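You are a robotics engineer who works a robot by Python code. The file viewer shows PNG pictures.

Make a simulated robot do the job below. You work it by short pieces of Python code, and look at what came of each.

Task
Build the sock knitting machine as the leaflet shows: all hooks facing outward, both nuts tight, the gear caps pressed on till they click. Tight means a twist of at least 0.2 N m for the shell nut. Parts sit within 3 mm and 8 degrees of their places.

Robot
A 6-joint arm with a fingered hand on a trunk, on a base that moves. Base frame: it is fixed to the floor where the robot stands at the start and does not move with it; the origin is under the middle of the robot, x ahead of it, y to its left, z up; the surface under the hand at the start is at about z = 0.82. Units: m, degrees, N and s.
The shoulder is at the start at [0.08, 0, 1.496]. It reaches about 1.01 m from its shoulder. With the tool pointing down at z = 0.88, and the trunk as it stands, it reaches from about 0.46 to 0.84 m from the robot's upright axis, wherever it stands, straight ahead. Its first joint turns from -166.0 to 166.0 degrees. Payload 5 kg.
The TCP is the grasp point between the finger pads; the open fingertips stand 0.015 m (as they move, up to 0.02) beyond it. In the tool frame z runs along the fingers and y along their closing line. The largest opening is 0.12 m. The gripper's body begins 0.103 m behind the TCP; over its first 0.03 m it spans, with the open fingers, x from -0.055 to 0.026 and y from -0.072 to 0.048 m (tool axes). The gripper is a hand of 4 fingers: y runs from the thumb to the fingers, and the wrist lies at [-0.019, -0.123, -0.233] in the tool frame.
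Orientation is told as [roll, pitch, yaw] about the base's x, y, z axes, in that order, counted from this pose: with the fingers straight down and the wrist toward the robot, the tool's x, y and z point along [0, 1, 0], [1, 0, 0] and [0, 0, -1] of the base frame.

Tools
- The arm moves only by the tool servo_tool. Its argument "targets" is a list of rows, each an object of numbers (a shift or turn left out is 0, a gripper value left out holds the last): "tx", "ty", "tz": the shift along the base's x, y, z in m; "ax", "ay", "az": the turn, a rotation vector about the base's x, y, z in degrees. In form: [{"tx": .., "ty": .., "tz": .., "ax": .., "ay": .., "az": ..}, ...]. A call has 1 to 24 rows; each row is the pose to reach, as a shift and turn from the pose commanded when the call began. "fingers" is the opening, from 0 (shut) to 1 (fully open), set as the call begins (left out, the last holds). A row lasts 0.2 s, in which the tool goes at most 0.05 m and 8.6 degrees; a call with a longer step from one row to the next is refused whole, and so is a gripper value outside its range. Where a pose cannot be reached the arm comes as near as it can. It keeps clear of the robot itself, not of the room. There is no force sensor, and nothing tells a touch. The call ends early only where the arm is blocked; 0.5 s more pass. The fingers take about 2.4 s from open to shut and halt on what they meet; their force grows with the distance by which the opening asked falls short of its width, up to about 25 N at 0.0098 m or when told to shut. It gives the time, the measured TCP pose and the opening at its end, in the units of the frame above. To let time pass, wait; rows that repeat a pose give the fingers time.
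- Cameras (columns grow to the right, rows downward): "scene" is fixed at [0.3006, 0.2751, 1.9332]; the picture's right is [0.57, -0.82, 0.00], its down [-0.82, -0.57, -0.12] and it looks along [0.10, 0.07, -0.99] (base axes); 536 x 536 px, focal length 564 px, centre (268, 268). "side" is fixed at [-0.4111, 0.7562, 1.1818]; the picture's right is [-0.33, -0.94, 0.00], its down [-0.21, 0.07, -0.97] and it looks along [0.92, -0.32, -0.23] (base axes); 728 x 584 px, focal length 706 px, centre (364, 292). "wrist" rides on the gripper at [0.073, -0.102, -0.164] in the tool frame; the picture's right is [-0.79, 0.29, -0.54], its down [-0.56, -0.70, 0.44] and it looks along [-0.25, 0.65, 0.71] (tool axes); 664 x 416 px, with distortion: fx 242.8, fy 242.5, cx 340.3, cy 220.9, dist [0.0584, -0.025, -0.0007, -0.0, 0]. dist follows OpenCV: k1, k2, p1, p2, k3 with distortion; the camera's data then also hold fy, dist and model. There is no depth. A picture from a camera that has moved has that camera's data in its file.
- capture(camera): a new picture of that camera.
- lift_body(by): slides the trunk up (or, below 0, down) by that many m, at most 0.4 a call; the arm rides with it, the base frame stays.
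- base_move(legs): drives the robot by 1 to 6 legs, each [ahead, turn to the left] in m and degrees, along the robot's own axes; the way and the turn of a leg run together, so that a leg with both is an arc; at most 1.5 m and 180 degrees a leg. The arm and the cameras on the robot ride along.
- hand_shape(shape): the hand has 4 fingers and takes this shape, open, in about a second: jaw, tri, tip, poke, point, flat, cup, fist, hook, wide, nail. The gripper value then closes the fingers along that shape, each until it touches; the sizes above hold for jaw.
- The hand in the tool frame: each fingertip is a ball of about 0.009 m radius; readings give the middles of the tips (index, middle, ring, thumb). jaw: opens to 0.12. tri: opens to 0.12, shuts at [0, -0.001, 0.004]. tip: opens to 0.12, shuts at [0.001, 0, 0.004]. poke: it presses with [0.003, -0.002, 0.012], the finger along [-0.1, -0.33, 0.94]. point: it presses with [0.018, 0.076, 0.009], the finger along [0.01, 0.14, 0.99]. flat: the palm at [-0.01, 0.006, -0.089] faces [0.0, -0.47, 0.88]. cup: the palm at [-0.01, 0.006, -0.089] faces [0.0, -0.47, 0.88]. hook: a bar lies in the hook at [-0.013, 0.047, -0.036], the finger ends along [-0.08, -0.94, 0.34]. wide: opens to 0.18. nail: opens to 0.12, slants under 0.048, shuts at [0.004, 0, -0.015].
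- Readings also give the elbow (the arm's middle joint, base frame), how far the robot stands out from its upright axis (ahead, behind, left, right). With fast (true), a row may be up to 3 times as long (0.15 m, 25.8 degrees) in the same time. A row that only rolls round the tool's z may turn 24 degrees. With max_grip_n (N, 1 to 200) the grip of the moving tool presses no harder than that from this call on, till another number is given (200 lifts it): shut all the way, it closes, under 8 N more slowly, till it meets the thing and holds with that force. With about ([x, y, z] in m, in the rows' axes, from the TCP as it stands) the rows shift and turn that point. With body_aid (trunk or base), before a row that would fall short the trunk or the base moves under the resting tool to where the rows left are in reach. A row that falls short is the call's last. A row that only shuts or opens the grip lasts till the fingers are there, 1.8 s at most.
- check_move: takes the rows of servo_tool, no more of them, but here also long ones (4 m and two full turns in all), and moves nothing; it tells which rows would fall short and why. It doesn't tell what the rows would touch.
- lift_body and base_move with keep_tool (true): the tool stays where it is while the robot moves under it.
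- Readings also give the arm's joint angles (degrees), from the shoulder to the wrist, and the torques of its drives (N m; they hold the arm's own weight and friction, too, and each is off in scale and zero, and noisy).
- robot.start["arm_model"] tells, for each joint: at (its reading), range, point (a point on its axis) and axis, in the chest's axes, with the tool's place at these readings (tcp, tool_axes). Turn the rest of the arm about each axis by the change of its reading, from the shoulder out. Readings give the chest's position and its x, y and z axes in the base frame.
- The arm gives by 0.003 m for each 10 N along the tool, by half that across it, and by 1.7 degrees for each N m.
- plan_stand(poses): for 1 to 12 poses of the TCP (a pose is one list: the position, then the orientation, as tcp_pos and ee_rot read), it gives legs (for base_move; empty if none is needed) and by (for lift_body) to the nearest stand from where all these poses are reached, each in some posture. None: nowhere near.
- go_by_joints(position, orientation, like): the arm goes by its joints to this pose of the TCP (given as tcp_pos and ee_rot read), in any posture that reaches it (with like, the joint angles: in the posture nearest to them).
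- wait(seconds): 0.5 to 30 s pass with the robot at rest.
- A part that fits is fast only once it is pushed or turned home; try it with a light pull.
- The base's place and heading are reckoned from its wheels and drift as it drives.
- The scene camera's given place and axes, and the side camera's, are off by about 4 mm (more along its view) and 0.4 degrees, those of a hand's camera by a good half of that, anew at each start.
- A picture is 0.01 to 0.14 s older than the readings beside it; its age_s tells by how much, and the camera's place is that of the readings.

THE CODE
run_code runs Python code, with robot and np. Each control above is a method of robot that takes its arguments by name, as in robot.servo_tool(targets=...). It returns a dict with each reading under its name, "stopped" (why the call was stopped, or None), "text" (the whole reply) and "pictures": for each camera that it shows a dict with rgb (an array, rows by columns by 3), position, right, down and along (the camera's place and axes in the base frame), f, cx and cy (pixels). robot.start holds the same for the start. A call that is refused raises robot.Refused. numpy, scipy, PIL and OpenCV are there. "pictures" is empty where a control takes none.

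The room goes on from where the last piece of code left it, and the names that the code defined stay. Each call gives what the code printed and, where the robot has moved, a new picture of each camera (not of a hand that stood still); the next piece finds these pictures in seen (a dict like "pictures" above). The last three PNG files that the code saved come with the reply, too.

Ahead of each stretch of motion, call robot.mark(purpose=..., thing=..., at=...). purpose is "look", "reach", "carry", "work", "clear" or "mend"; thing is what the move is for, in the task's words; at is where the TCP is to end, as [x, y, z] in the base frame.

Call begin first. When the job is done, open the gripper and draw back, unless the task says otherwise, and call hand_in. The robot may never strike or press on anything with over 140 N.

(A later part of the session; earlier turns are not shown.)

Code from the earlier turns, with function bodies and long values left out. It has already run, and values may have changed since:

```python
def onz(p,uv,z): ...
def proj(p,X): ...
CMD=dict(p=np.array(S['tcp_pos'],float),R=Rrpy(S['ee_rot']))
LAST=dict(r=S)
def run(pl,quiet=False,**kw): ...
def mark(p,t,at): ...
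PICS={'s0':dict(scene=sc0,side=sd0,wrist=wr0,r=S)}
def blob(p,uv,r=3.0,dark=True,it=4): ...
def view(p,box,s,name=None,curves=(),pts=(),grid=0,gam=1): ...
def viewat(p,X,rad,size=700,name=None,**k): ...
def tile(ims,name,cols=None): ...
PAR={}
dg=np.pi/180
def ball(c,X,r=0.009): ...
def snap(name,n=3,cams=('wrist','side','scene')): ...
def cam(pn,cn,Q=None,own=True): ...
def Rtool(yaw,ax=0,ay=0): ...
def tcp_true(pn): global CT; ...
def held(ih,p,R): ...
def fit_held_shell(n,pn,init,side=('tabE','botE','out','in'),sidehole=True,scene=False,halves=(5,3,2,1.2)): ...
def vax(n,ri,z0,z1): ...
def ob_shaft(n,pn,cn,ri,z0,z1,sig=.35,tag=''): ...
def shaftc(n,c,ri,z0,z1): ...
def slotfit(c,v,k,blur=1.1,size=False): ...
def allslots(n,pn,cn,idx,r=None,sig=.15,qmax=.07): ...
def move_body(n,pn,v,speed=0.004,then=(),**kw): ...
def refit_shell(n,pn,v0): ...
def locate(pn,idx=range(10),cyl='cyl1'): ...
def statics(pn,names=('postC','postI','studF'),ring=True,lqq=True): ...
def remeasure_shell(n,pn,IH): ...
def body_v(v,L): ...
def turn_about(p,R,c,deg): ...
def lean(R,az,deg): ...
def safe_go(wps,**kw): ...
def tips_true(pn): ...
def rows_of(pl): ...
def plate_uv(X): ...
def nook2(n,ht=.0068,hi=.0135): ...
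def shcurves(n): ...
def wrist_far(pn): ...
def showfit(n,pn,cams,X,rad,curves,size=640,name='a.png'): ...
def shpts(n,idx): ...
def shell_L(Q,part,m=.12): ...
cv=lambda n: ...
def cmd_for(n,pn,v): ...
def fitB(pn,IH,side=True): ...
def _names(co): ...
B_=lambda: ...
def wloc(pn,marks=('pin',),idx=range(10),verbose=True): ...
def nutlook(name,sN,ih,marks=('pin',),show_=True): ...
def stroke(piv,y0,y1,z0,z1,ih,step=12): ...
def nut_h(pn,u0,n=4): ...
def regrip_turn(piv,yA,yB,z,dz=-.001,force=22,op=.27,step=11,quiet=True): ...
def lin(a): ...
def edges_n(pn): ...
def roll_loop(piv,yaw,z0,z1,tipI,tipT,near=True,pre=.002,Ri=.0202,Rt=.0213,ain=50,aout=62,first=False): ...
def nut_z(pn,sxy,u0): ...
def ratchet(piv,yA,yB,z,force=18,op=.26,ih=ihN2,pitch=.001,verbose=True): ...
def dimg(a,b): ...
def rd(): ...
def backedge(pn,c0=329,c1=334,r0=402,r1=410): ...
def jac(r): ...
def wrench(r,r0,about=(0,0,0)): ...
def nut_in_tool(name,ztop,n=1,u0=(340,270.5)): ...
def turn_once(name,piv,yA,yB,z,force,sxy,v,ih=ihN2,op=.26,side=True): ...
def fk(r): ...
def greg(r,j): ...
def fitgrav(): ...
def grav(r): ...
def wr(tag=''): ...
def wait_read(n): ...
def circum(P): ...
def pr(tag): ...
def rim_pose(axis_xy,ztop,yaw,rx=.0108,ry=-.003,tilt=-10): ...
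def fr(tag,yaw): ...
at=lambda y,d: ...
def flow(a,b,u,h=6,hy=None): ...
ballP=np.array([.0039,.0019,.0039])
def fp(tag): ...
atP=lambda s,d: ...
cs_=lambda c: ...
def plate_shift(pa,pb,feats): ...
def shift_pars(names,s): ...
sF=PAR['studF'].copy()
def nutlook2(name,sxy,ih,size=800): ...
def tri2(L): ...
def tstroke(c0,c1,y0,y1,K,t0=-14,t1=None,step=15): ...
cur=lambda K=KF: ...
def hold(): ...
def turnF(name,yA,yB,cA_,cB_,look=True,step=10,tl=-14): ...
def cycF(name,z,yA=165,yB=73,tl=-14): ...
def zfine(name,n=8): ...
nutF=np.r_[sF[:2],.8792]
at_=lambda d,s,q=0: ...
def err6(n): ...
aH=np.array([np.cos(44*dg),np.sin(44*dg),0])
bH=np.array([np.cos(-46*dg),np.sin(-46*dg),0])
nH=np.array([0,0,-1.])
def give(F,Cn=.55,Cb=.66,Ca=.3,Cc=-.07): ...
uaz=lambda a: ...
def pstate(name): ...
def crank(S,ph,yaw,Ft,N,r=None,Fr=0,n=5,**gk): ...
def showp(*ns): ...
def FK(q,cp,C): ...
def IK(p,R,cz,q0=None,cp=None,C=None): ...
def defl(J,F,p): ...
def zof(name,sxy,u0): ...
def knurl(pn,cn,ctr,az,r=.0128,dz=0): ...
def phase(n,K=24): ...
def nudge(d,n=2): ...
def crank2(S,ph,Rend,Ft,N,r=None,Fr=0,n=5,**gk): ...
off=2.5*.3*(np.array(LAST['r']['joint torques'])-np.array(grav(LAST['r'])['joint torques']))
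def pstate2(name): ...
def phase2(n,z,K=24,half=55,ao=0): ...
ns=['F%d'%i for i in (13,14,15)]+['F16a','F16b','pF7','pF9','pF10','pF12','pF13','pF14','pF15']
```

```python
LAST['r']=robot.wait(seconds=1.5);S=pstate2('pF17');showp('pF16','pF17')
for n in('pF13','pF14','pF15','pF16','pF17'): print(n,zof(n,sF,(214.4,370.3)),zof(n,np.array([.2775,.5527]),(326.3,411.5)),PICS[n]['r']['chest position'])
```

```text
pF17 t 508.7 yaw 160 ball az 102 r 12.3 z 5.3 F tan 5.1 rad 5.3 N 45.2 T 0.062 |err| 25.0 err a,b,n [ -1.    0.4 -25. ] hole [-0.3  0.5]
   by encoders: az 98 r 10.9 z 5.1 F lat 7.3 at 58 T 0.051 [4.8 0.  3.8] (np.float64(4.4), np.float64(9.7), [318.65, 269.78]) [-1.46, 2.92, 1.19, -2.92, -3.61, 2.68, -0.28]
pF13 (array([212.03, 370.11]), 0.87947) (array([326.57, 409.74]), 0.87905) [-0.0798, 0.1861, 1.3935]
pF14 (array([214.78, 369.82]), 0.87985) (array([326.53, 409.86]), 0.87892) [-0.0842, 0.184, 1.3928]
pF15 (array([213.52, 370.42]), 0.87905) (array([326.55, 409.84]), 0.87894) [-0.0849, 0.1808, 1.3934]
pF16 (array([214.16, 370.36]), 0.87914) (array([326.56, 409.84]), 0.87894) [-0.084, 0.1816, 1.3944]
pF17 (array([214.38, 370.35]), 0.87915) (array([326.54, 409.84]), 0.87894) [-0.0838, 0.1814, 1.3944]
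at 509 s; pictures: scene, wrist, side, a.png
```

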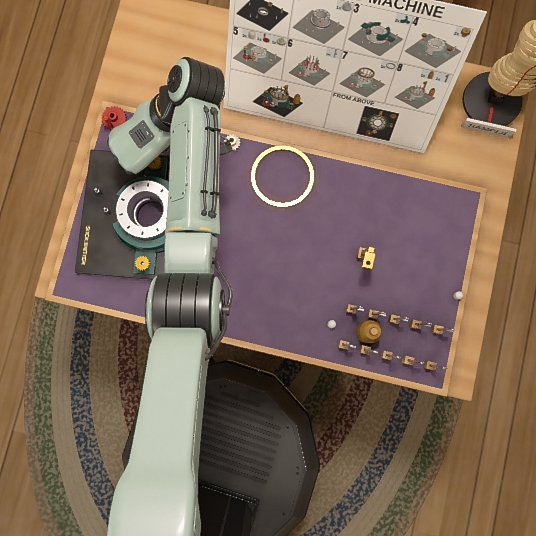

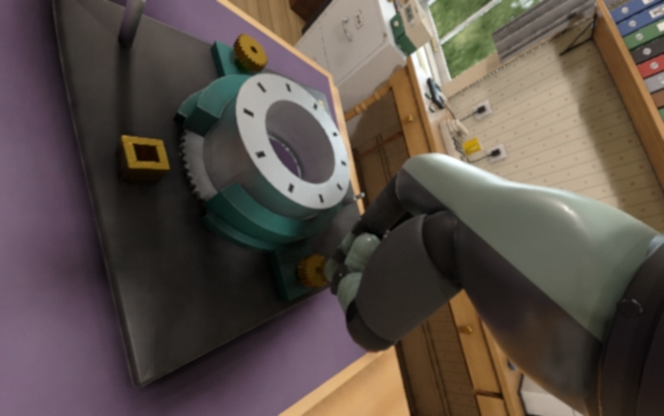

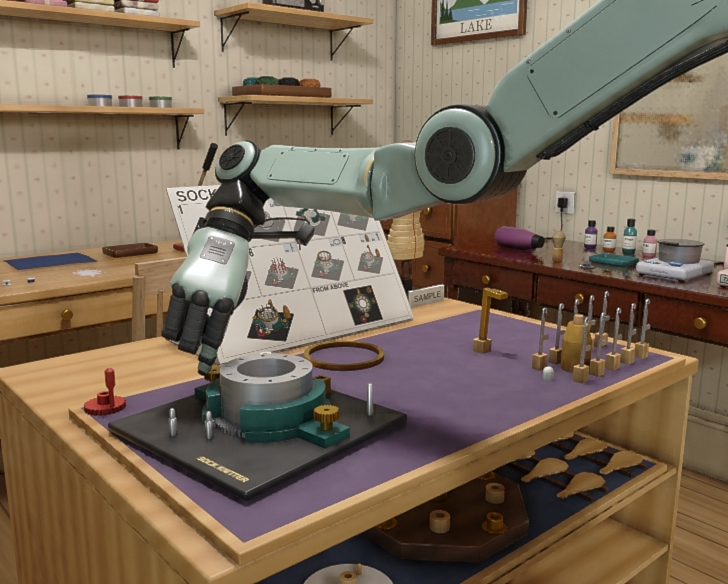

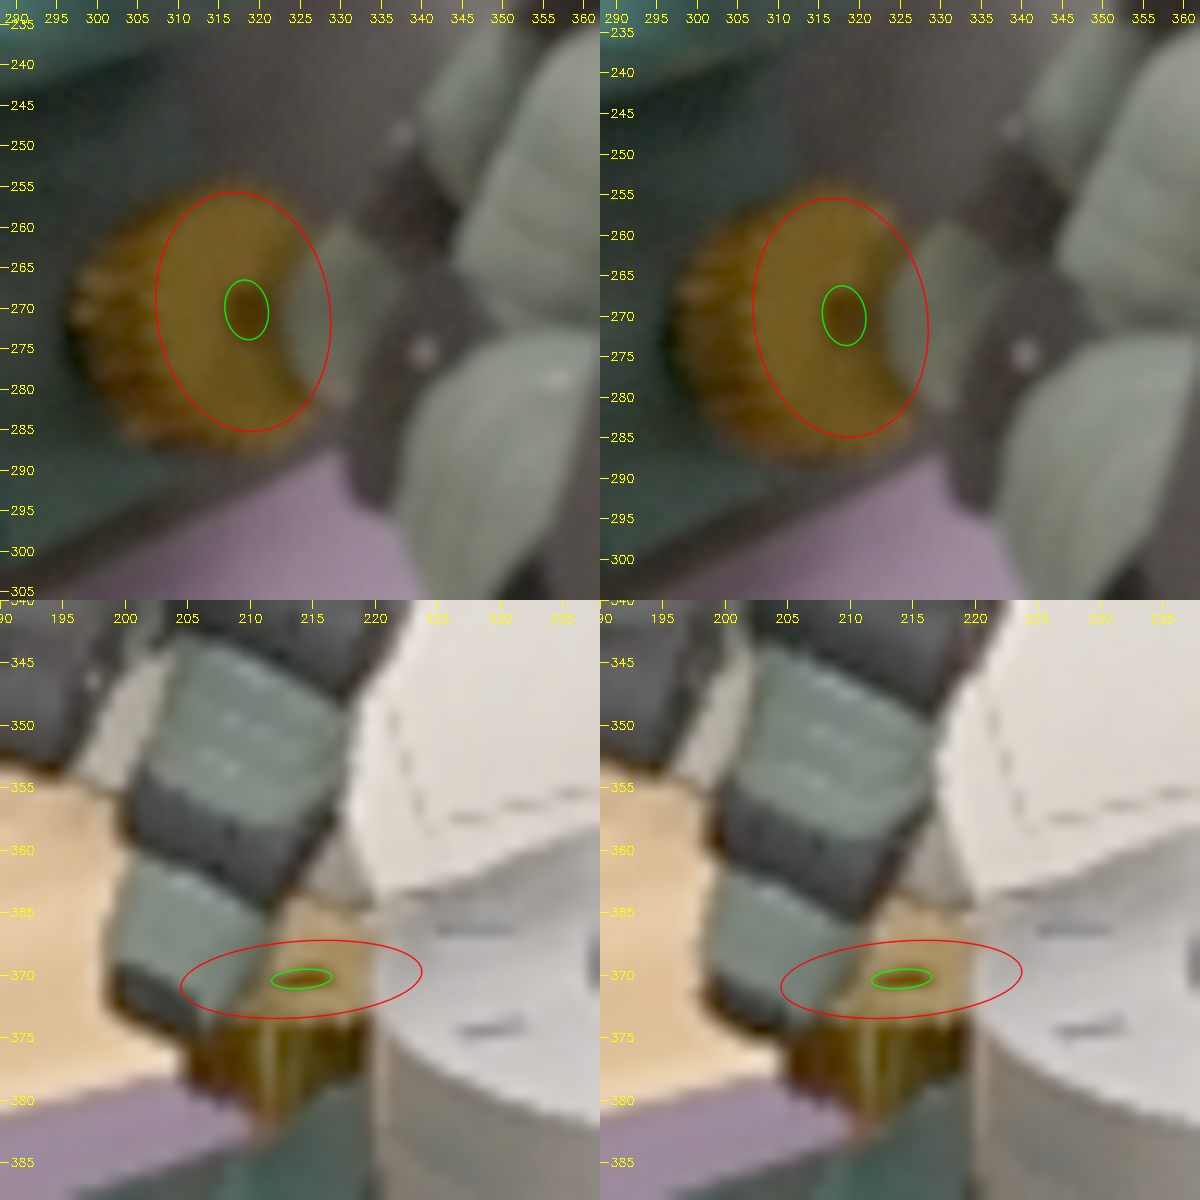

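```python
from scipy.optimize import least_squares
ims=[]
for n in('pF0','pF1','pF7','pF13','poke0','poke1'):
    if 'side' not in PICS[n]: print(n,'no side');continue
    if 'w_'+n not in PAR: wloc(n,(),verbose=False)
    p,R=tcp_true(n);bl=p+R@ballP;c=cam(n,'side')
    ims.append(viewat(c,bl,.016,640,gam=.55,grid=2,curves=[ball(c,bl,.009)],pts=[p+R@np.array([.003,.002,.0138])]))
tile(ims,'a.png',3)
```

```text
at 509 s; pictures: a.png
```

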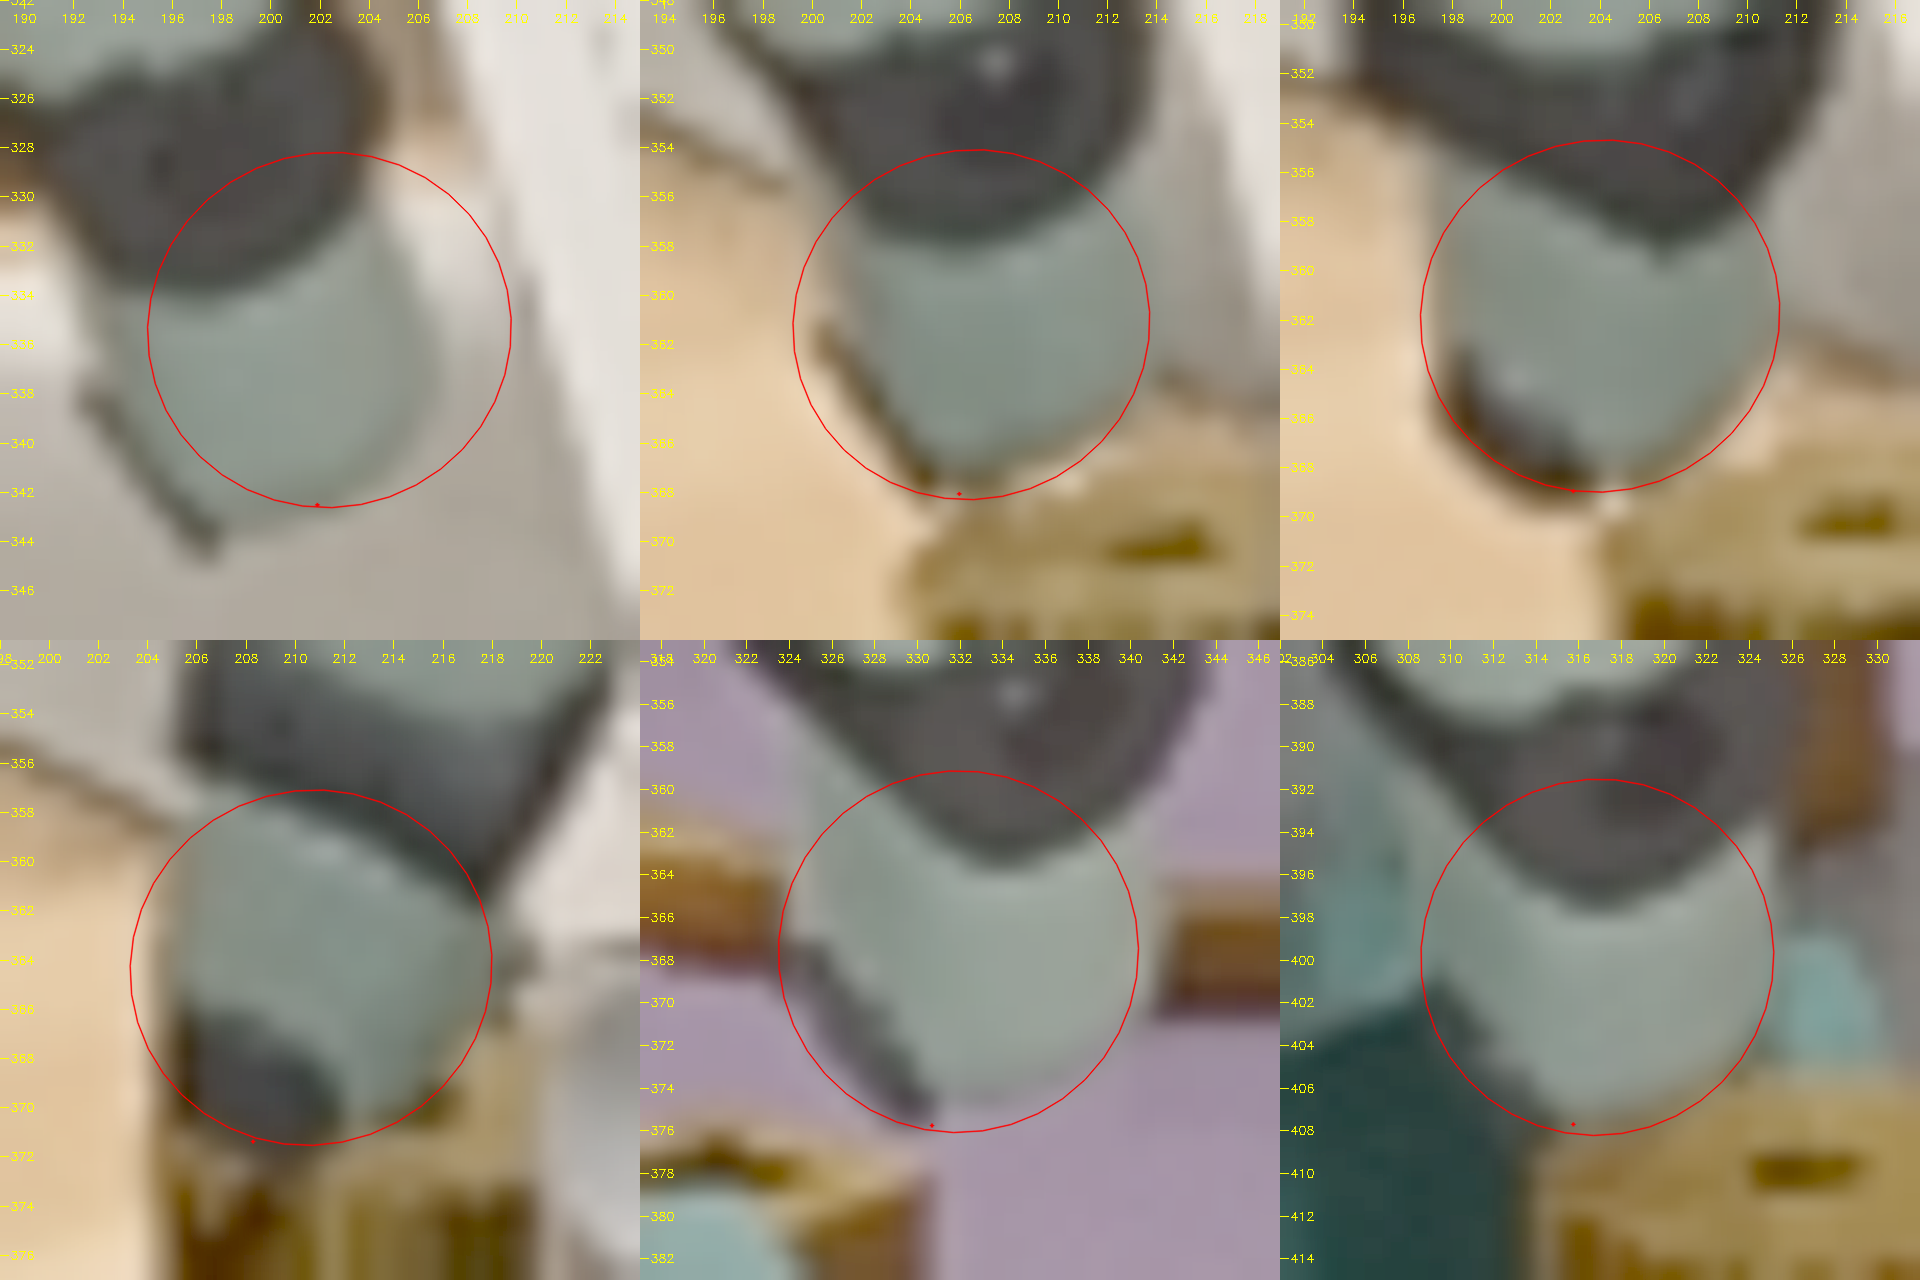

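```python
NP=np.array([.003,.003,.0143])
def pstate3(name):
    snap(name,1,('wrist','side'));r=LAST['r'];wloc(name,(),verbose=False);p,R=tcp_true(name)
    c=cam(name,'wrist');u=blob(c,proj(c,nutF),3);nw=.5*(onz(c,u,.8792)+nutF+[.0002,.0003,0])
    B=p+R@NP-nw;ph=np.degrees(np.arctan2(B[1],B[0]));rr=np.hypot(*B[:2])
    w,_=wrench(r,{'joint torques':np.array(grav(r)['joint torques'])+off*.4},about=R@NP);F=w[:3];e=np.array(r['tcp_pos'])-CMD['p']
    print(name,'t %.1f'%r['time_s'],'nail az %.0f r %.1f z %.1f'%(ph,rr*1e3,B[2]*1e3),'F tan %.1f rad %.1f N %.1f'%(F@uaz(ph-90),F@uaz(ph),F@nH),'lat %.1f at %.0f'%(np.hypot(*F[:2]),np.degrees(np.arctan2(F[1],F[0]))),'T %.3f'%(F@uaz(ph-90)*rr),'|err| %.1f'%(np.linalg.norm(e)*1e3),'a,b,n',np.round(np.array([aH,bH,nH])@e*1e3,1),'tip',np.round(np.array(r['fingertips'][0])*1e3,1),phase(name)[1],r['joint torques'])
    return dict(B=B,ph=ph,r=rr,F=F,Bc=CMD['p']+CMD['R']@NP,P=p+R@NP)
R_=CMD['R'].copy();Bc=CMD['p']+R_@NP;Bfree=Bc+err6('pF17')[:3]+[0,0,.0075]
RP4=Rtool(158,0,-9);B2=nutF+uaz(114)*.0113+[0,0,.0015]-np.array([.0006,-.0016,.0005])
pl=[(Bc+(Bfree-Bc)*s-R_@NP,R_) for s in(.3,.65,1)]+[(.5*(Bfree+B2)+[0,0,.002]-Rtool(159,0,-12)@NP,Rtool(159,0,-12)),(B2+[0,0,.001]-RP4@NP,RP4),(B2-RP4@NP,RP4)]
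mark('work','far nut',pl[-1][0])
run(pl,quiet=True);off=.5*off+2.5*.3*(np.array(LAST['r']['joint torques'])-np.array(grav(LAST['r'])['joint torques']))
S=pstate3('pF18');showp('pF17','pF18')
```

```text
pF18 t 510.4 nail az 118 r 11.6 z 0.5 F tan 0.3 rad 0.0 N -0.1 lat 0.3 at 30 T 0.003 |err| 2.0 a,b,n [-0.   0.5  1.9] tip [3.9 0.  2.9] 7.7 [-0.24, 27.99, 0.94, 9.66, 1.29, -0.39, 0.18]
at 510 s; pictures: scene, wrist, side, a.png
```

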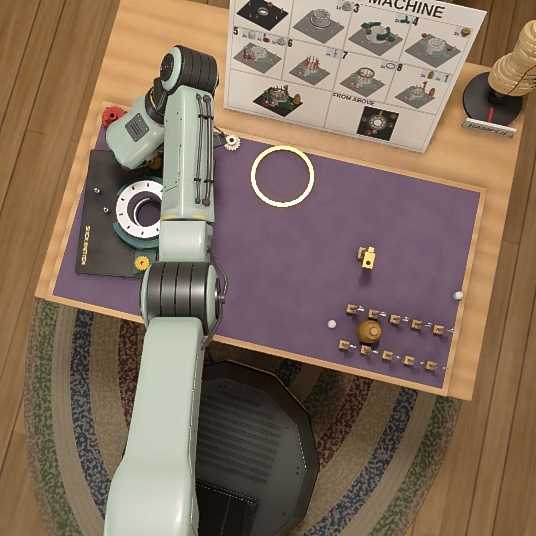

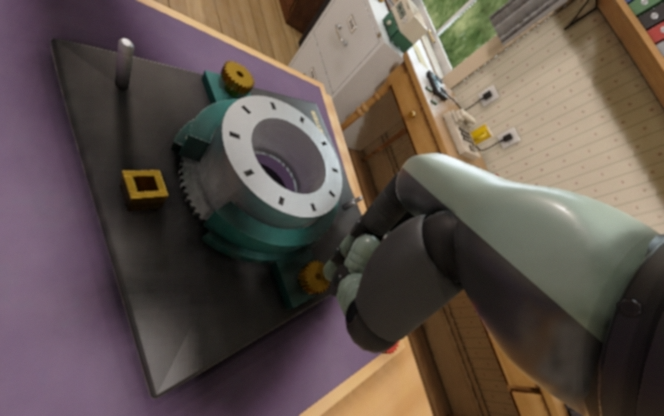

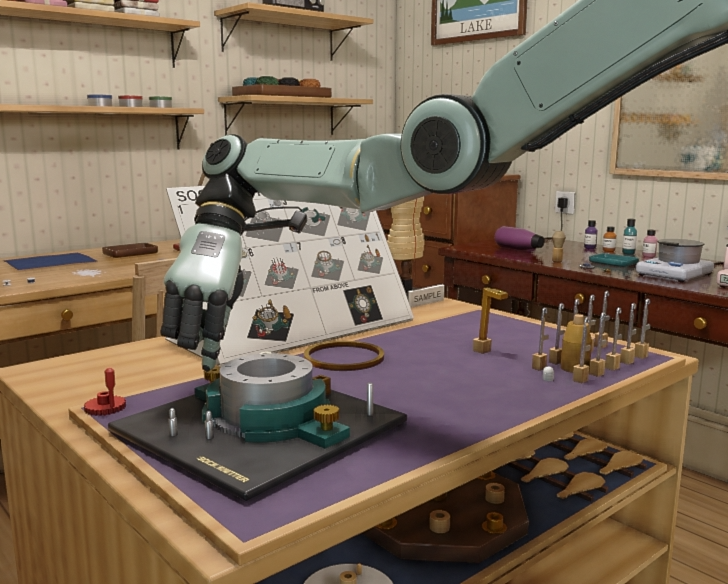

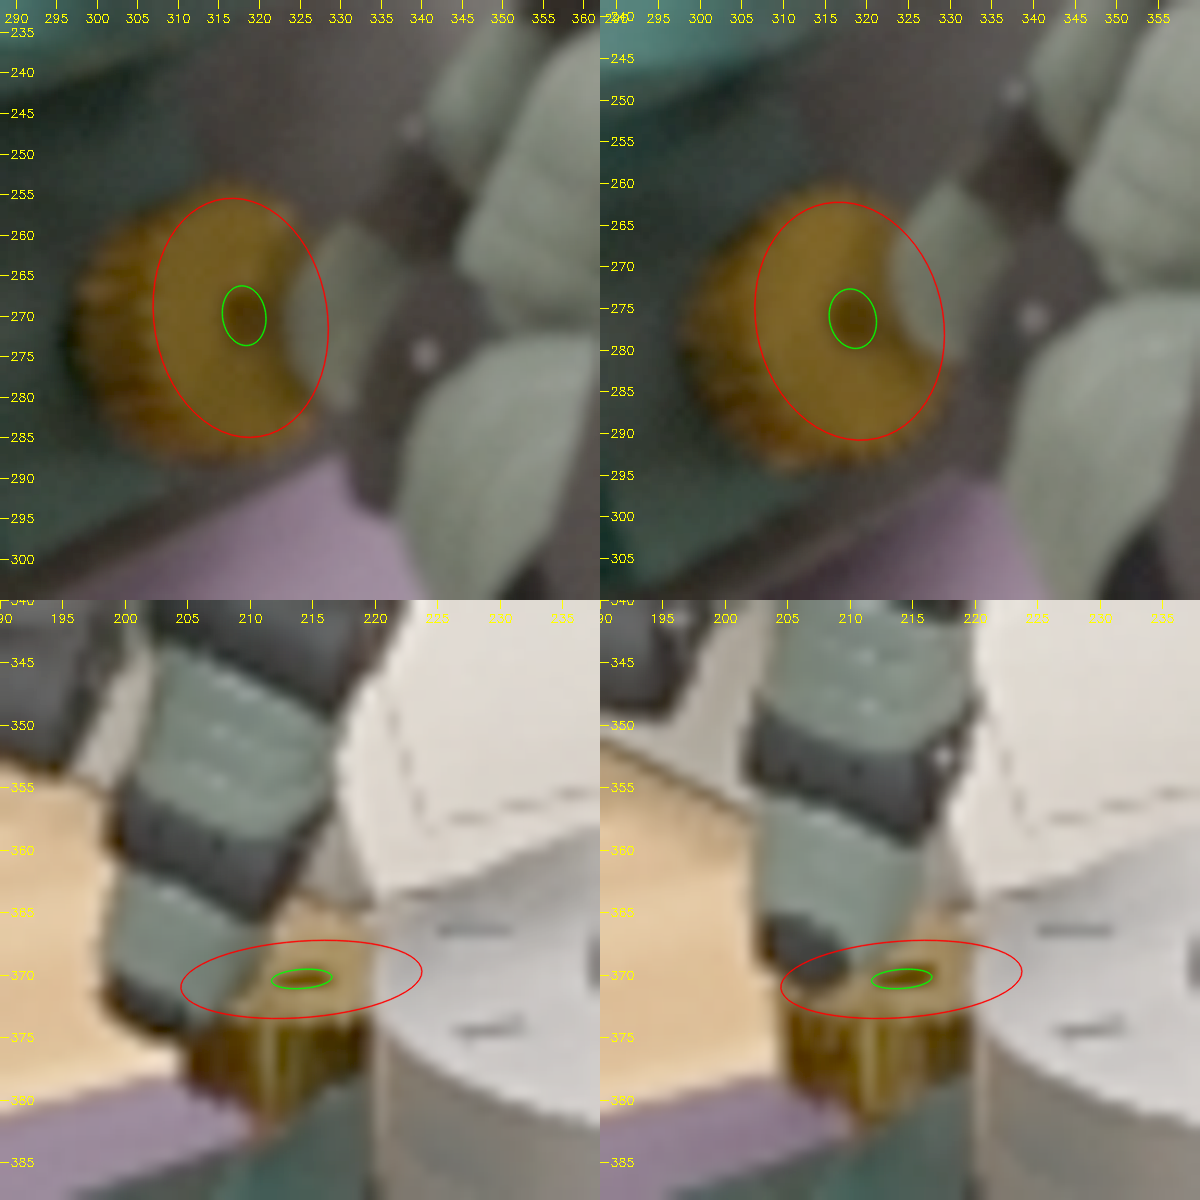

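```python
nudge([0,0,-1.5],1) if False else None
p0=CMD['p'].copy();d=np.array([0,0,-17.])+uaz(15)*2.8-uaz(112)*.3
run([(p0+d*1e-3*s,RP4) for s in(.12,.35,.68,1)],quiet=True);S=pstate3('pF19');showp('pF18','pF19')
```

```text
pF19 t 511.6 nail az 120 r 12.7 z -0.4 F tan 8.9 rad -1.6 N 30.6 lat 9.0 at 20 T 0.113 |err| 15.1 a,b,n [ -3.2  -1.3 -14.7] tip [3.9 0.  2.9] 7.4 [1.84, 13.71, 1.16, 3.11, -2.96, 3.08, -0.51]
at 512 s; pictures: scene, wrist, side, a.png
```

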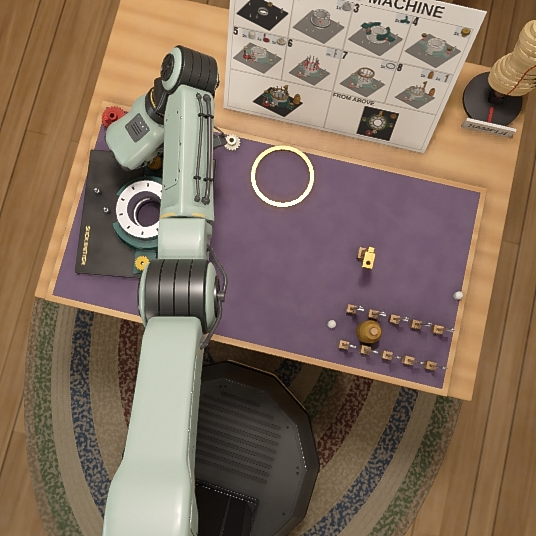

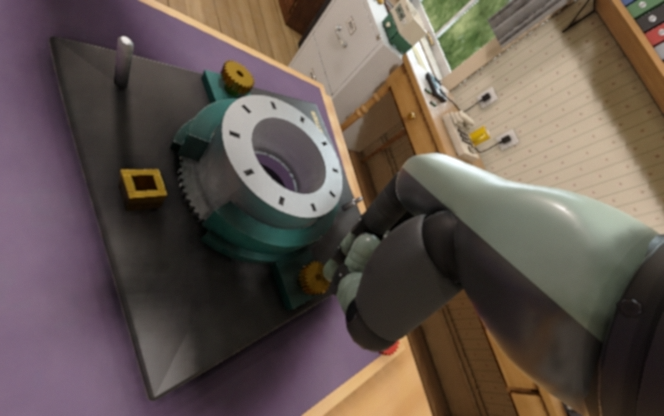

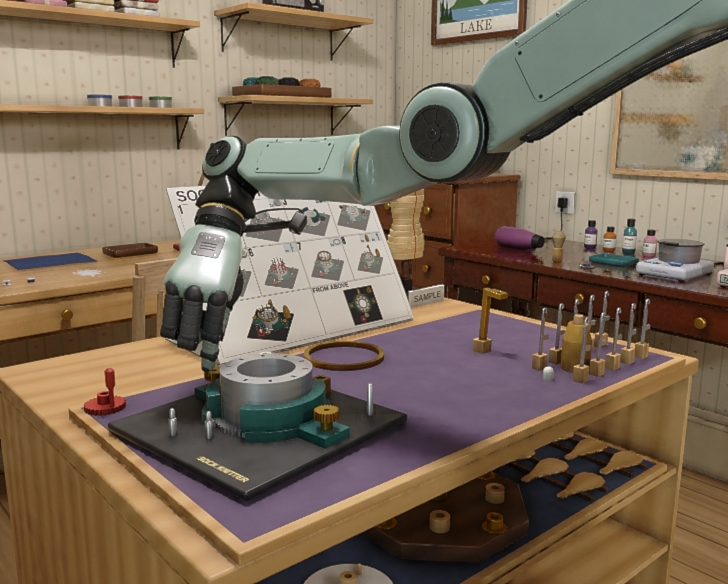

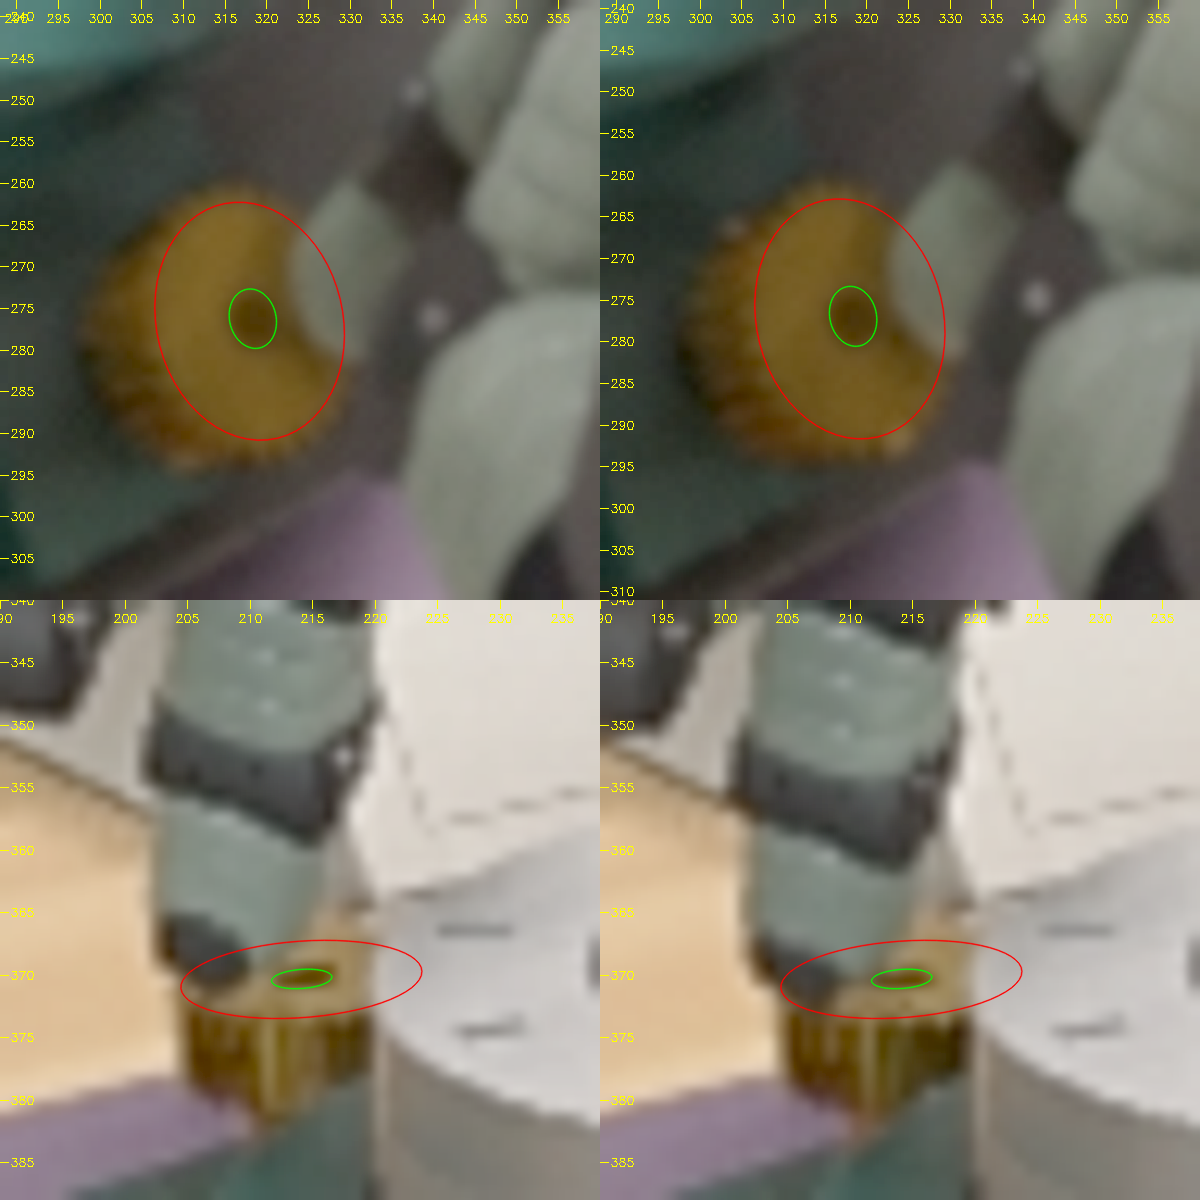

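```python
nudge(uaz(2)*5.3+[0,0,-11.5],4);S=pstate3('pF20');showp('pF19','pF20')
```

```text
pF20 t 513.1 nail az 104 r 9.0 z 0.2 F tan 18.9 rad 5.9 N 55.1 lat 19.8 at 31 T 0.170 |err| 28.7 a,b,n [ -5.8  -2.3 -28. ] tip [3.2 3.2 4.5] 6.2 [1.85, 5.0, 0.96, -0.09, -5.6, 7.53, -1.36]
at 513 s; pictures: scene, wrist, side, a.png
```

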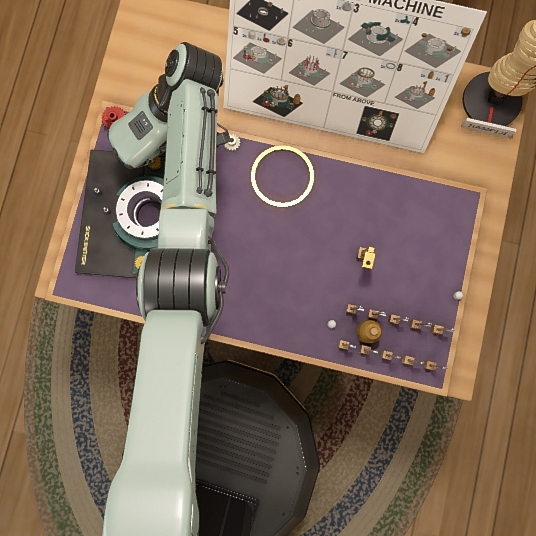

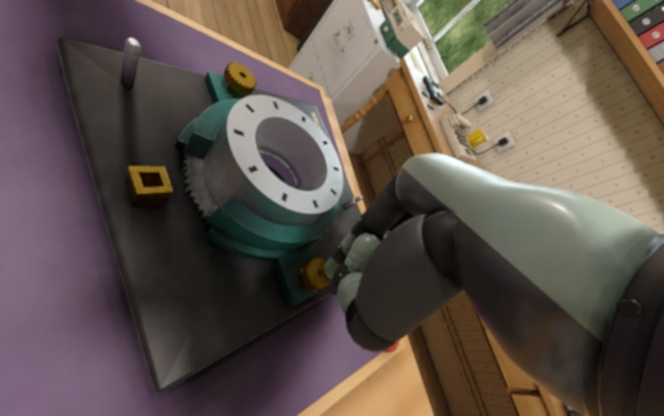

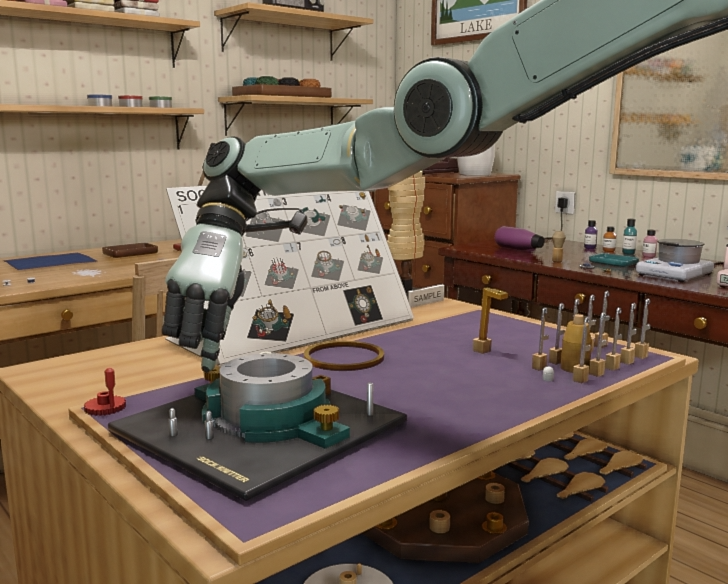

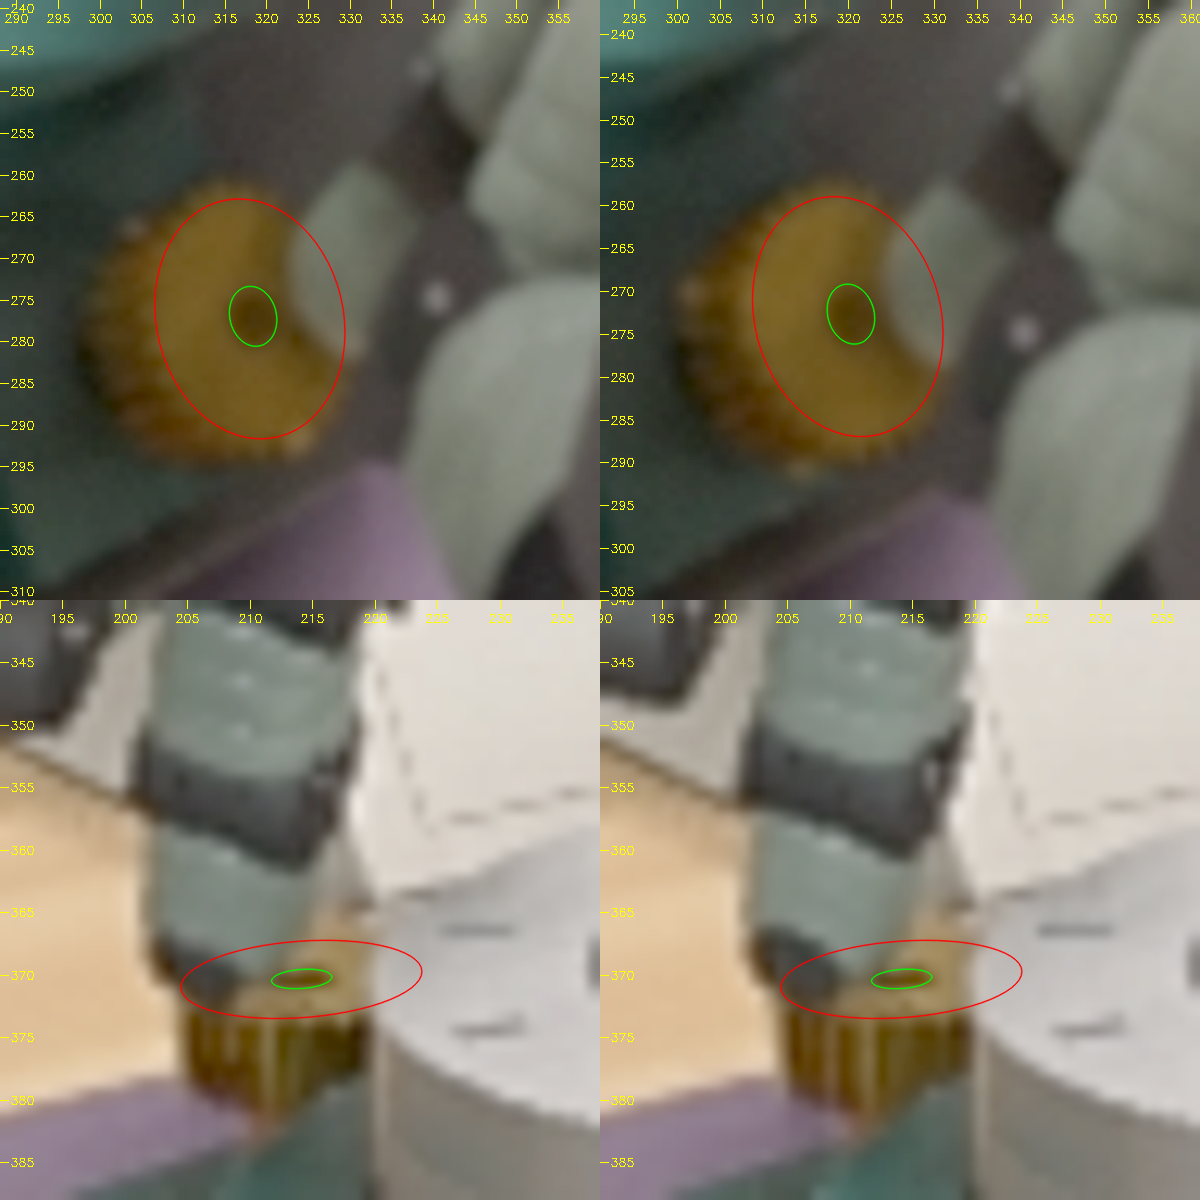

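```python
nudge(uaz(4)*2.6,3);S=pstate3('pF21');showp('pF20','pF21')
```

```text
pF21 t 514.3 nail az 101 r 8.8 z 0.5 F tan 22.1 rad 6.9 N 53.6 lat 23.1 at 29 T 0.195 |err| 28.3 a,b,n [ -6.3  -2.9 -27.4] tip [2.7 4.6 4.4] 5.4 [2.99, 7.62, 1.11, 1.71, -5.6, 8.43, -1.51]
at 514 s; pictures: scene, wrist, side, a.png
```

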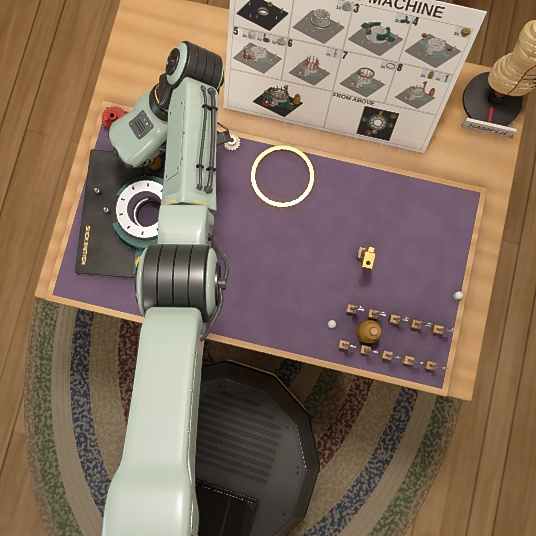

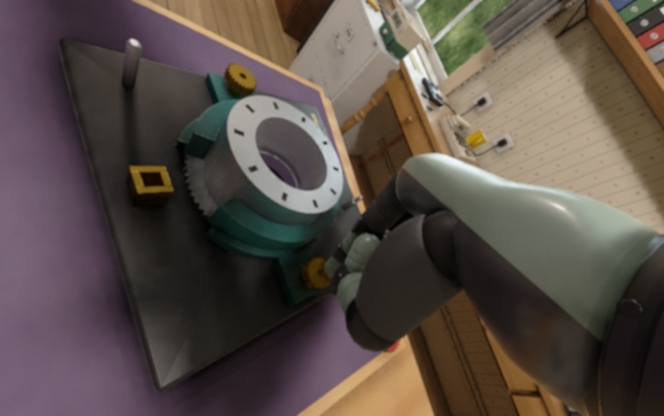

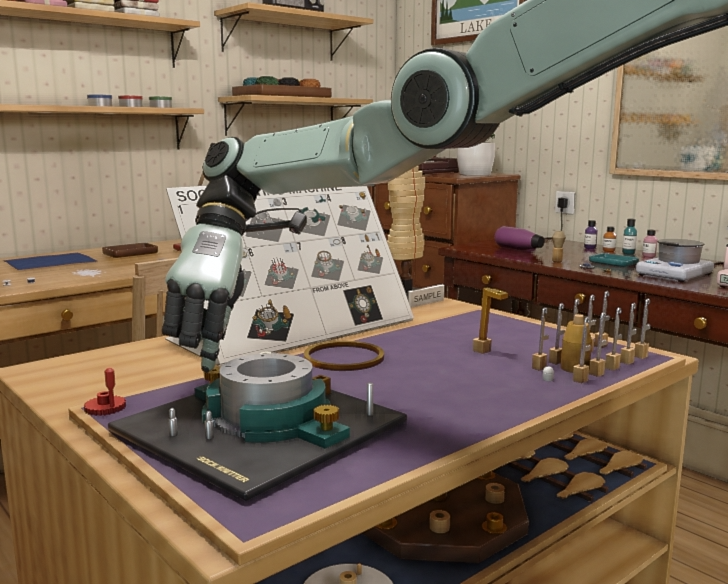

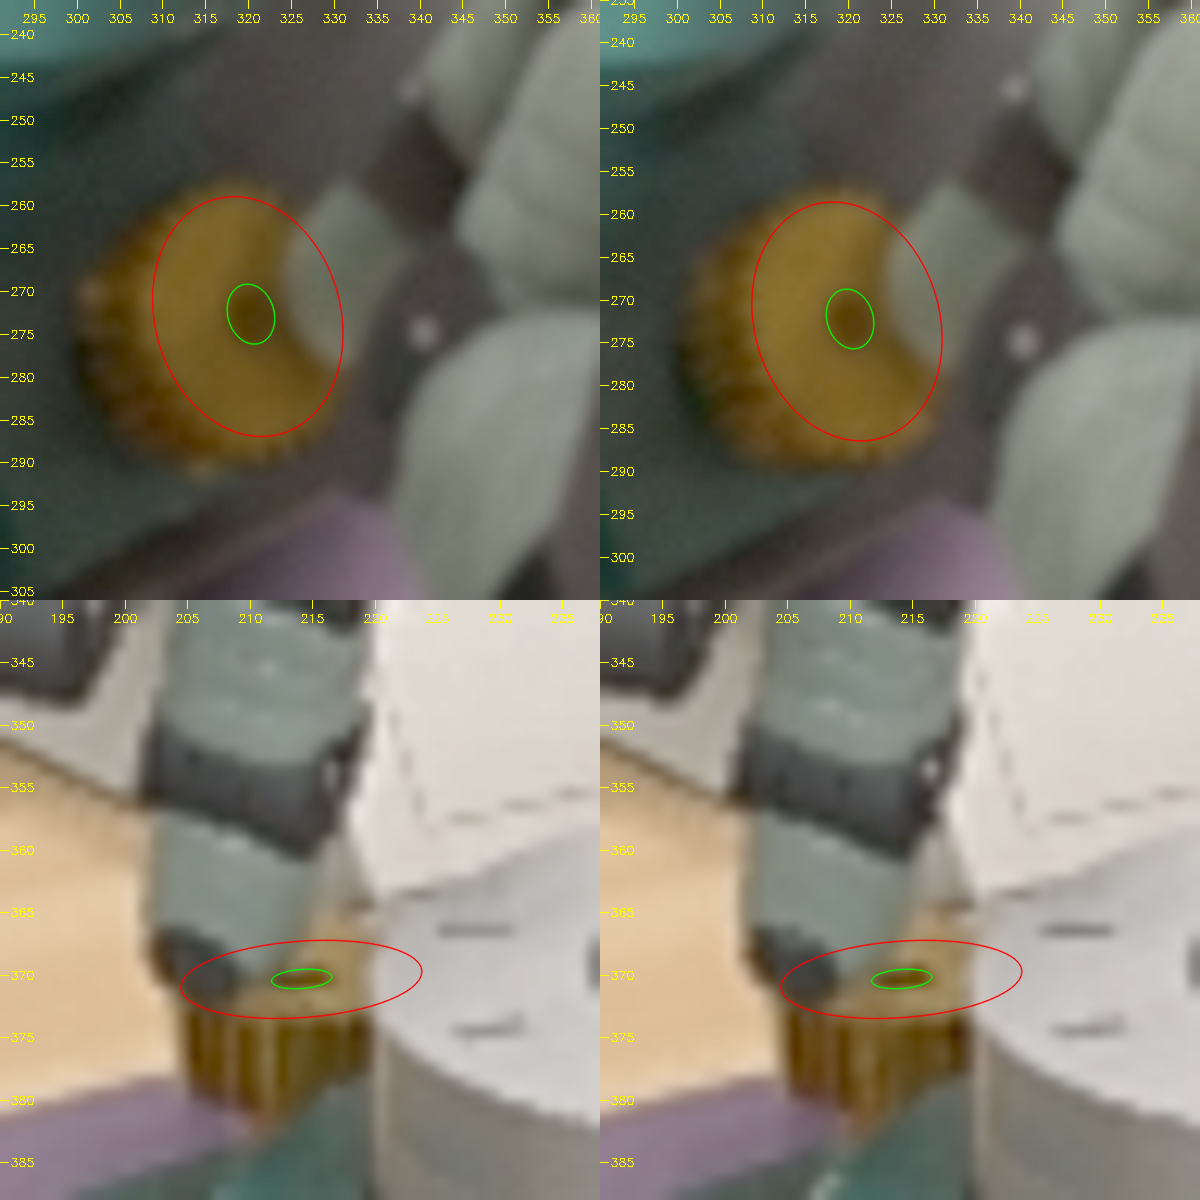

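```python
nudge(uaz(-8)*2.4+[0,0,-.3],3);S=pstate3('pF22');showp('pF21','pF22')
```

```text
pF22 t 515.4 nail az 96 r 10.1 z -0.6 F tan 26.1 rad 6.8 N 51.2 lat 27.0 at 21 T 0.262 |err| 29.7 a,b,n [ -6.7  -6.7 -28.1] tip [4.  1.7 4.4] 5.5 [5.91, 10.67, 0.86, 3.93, -6.01, 9.25, -1.66]
at 515 s; pictures: scene, wrist, side, a.png
```

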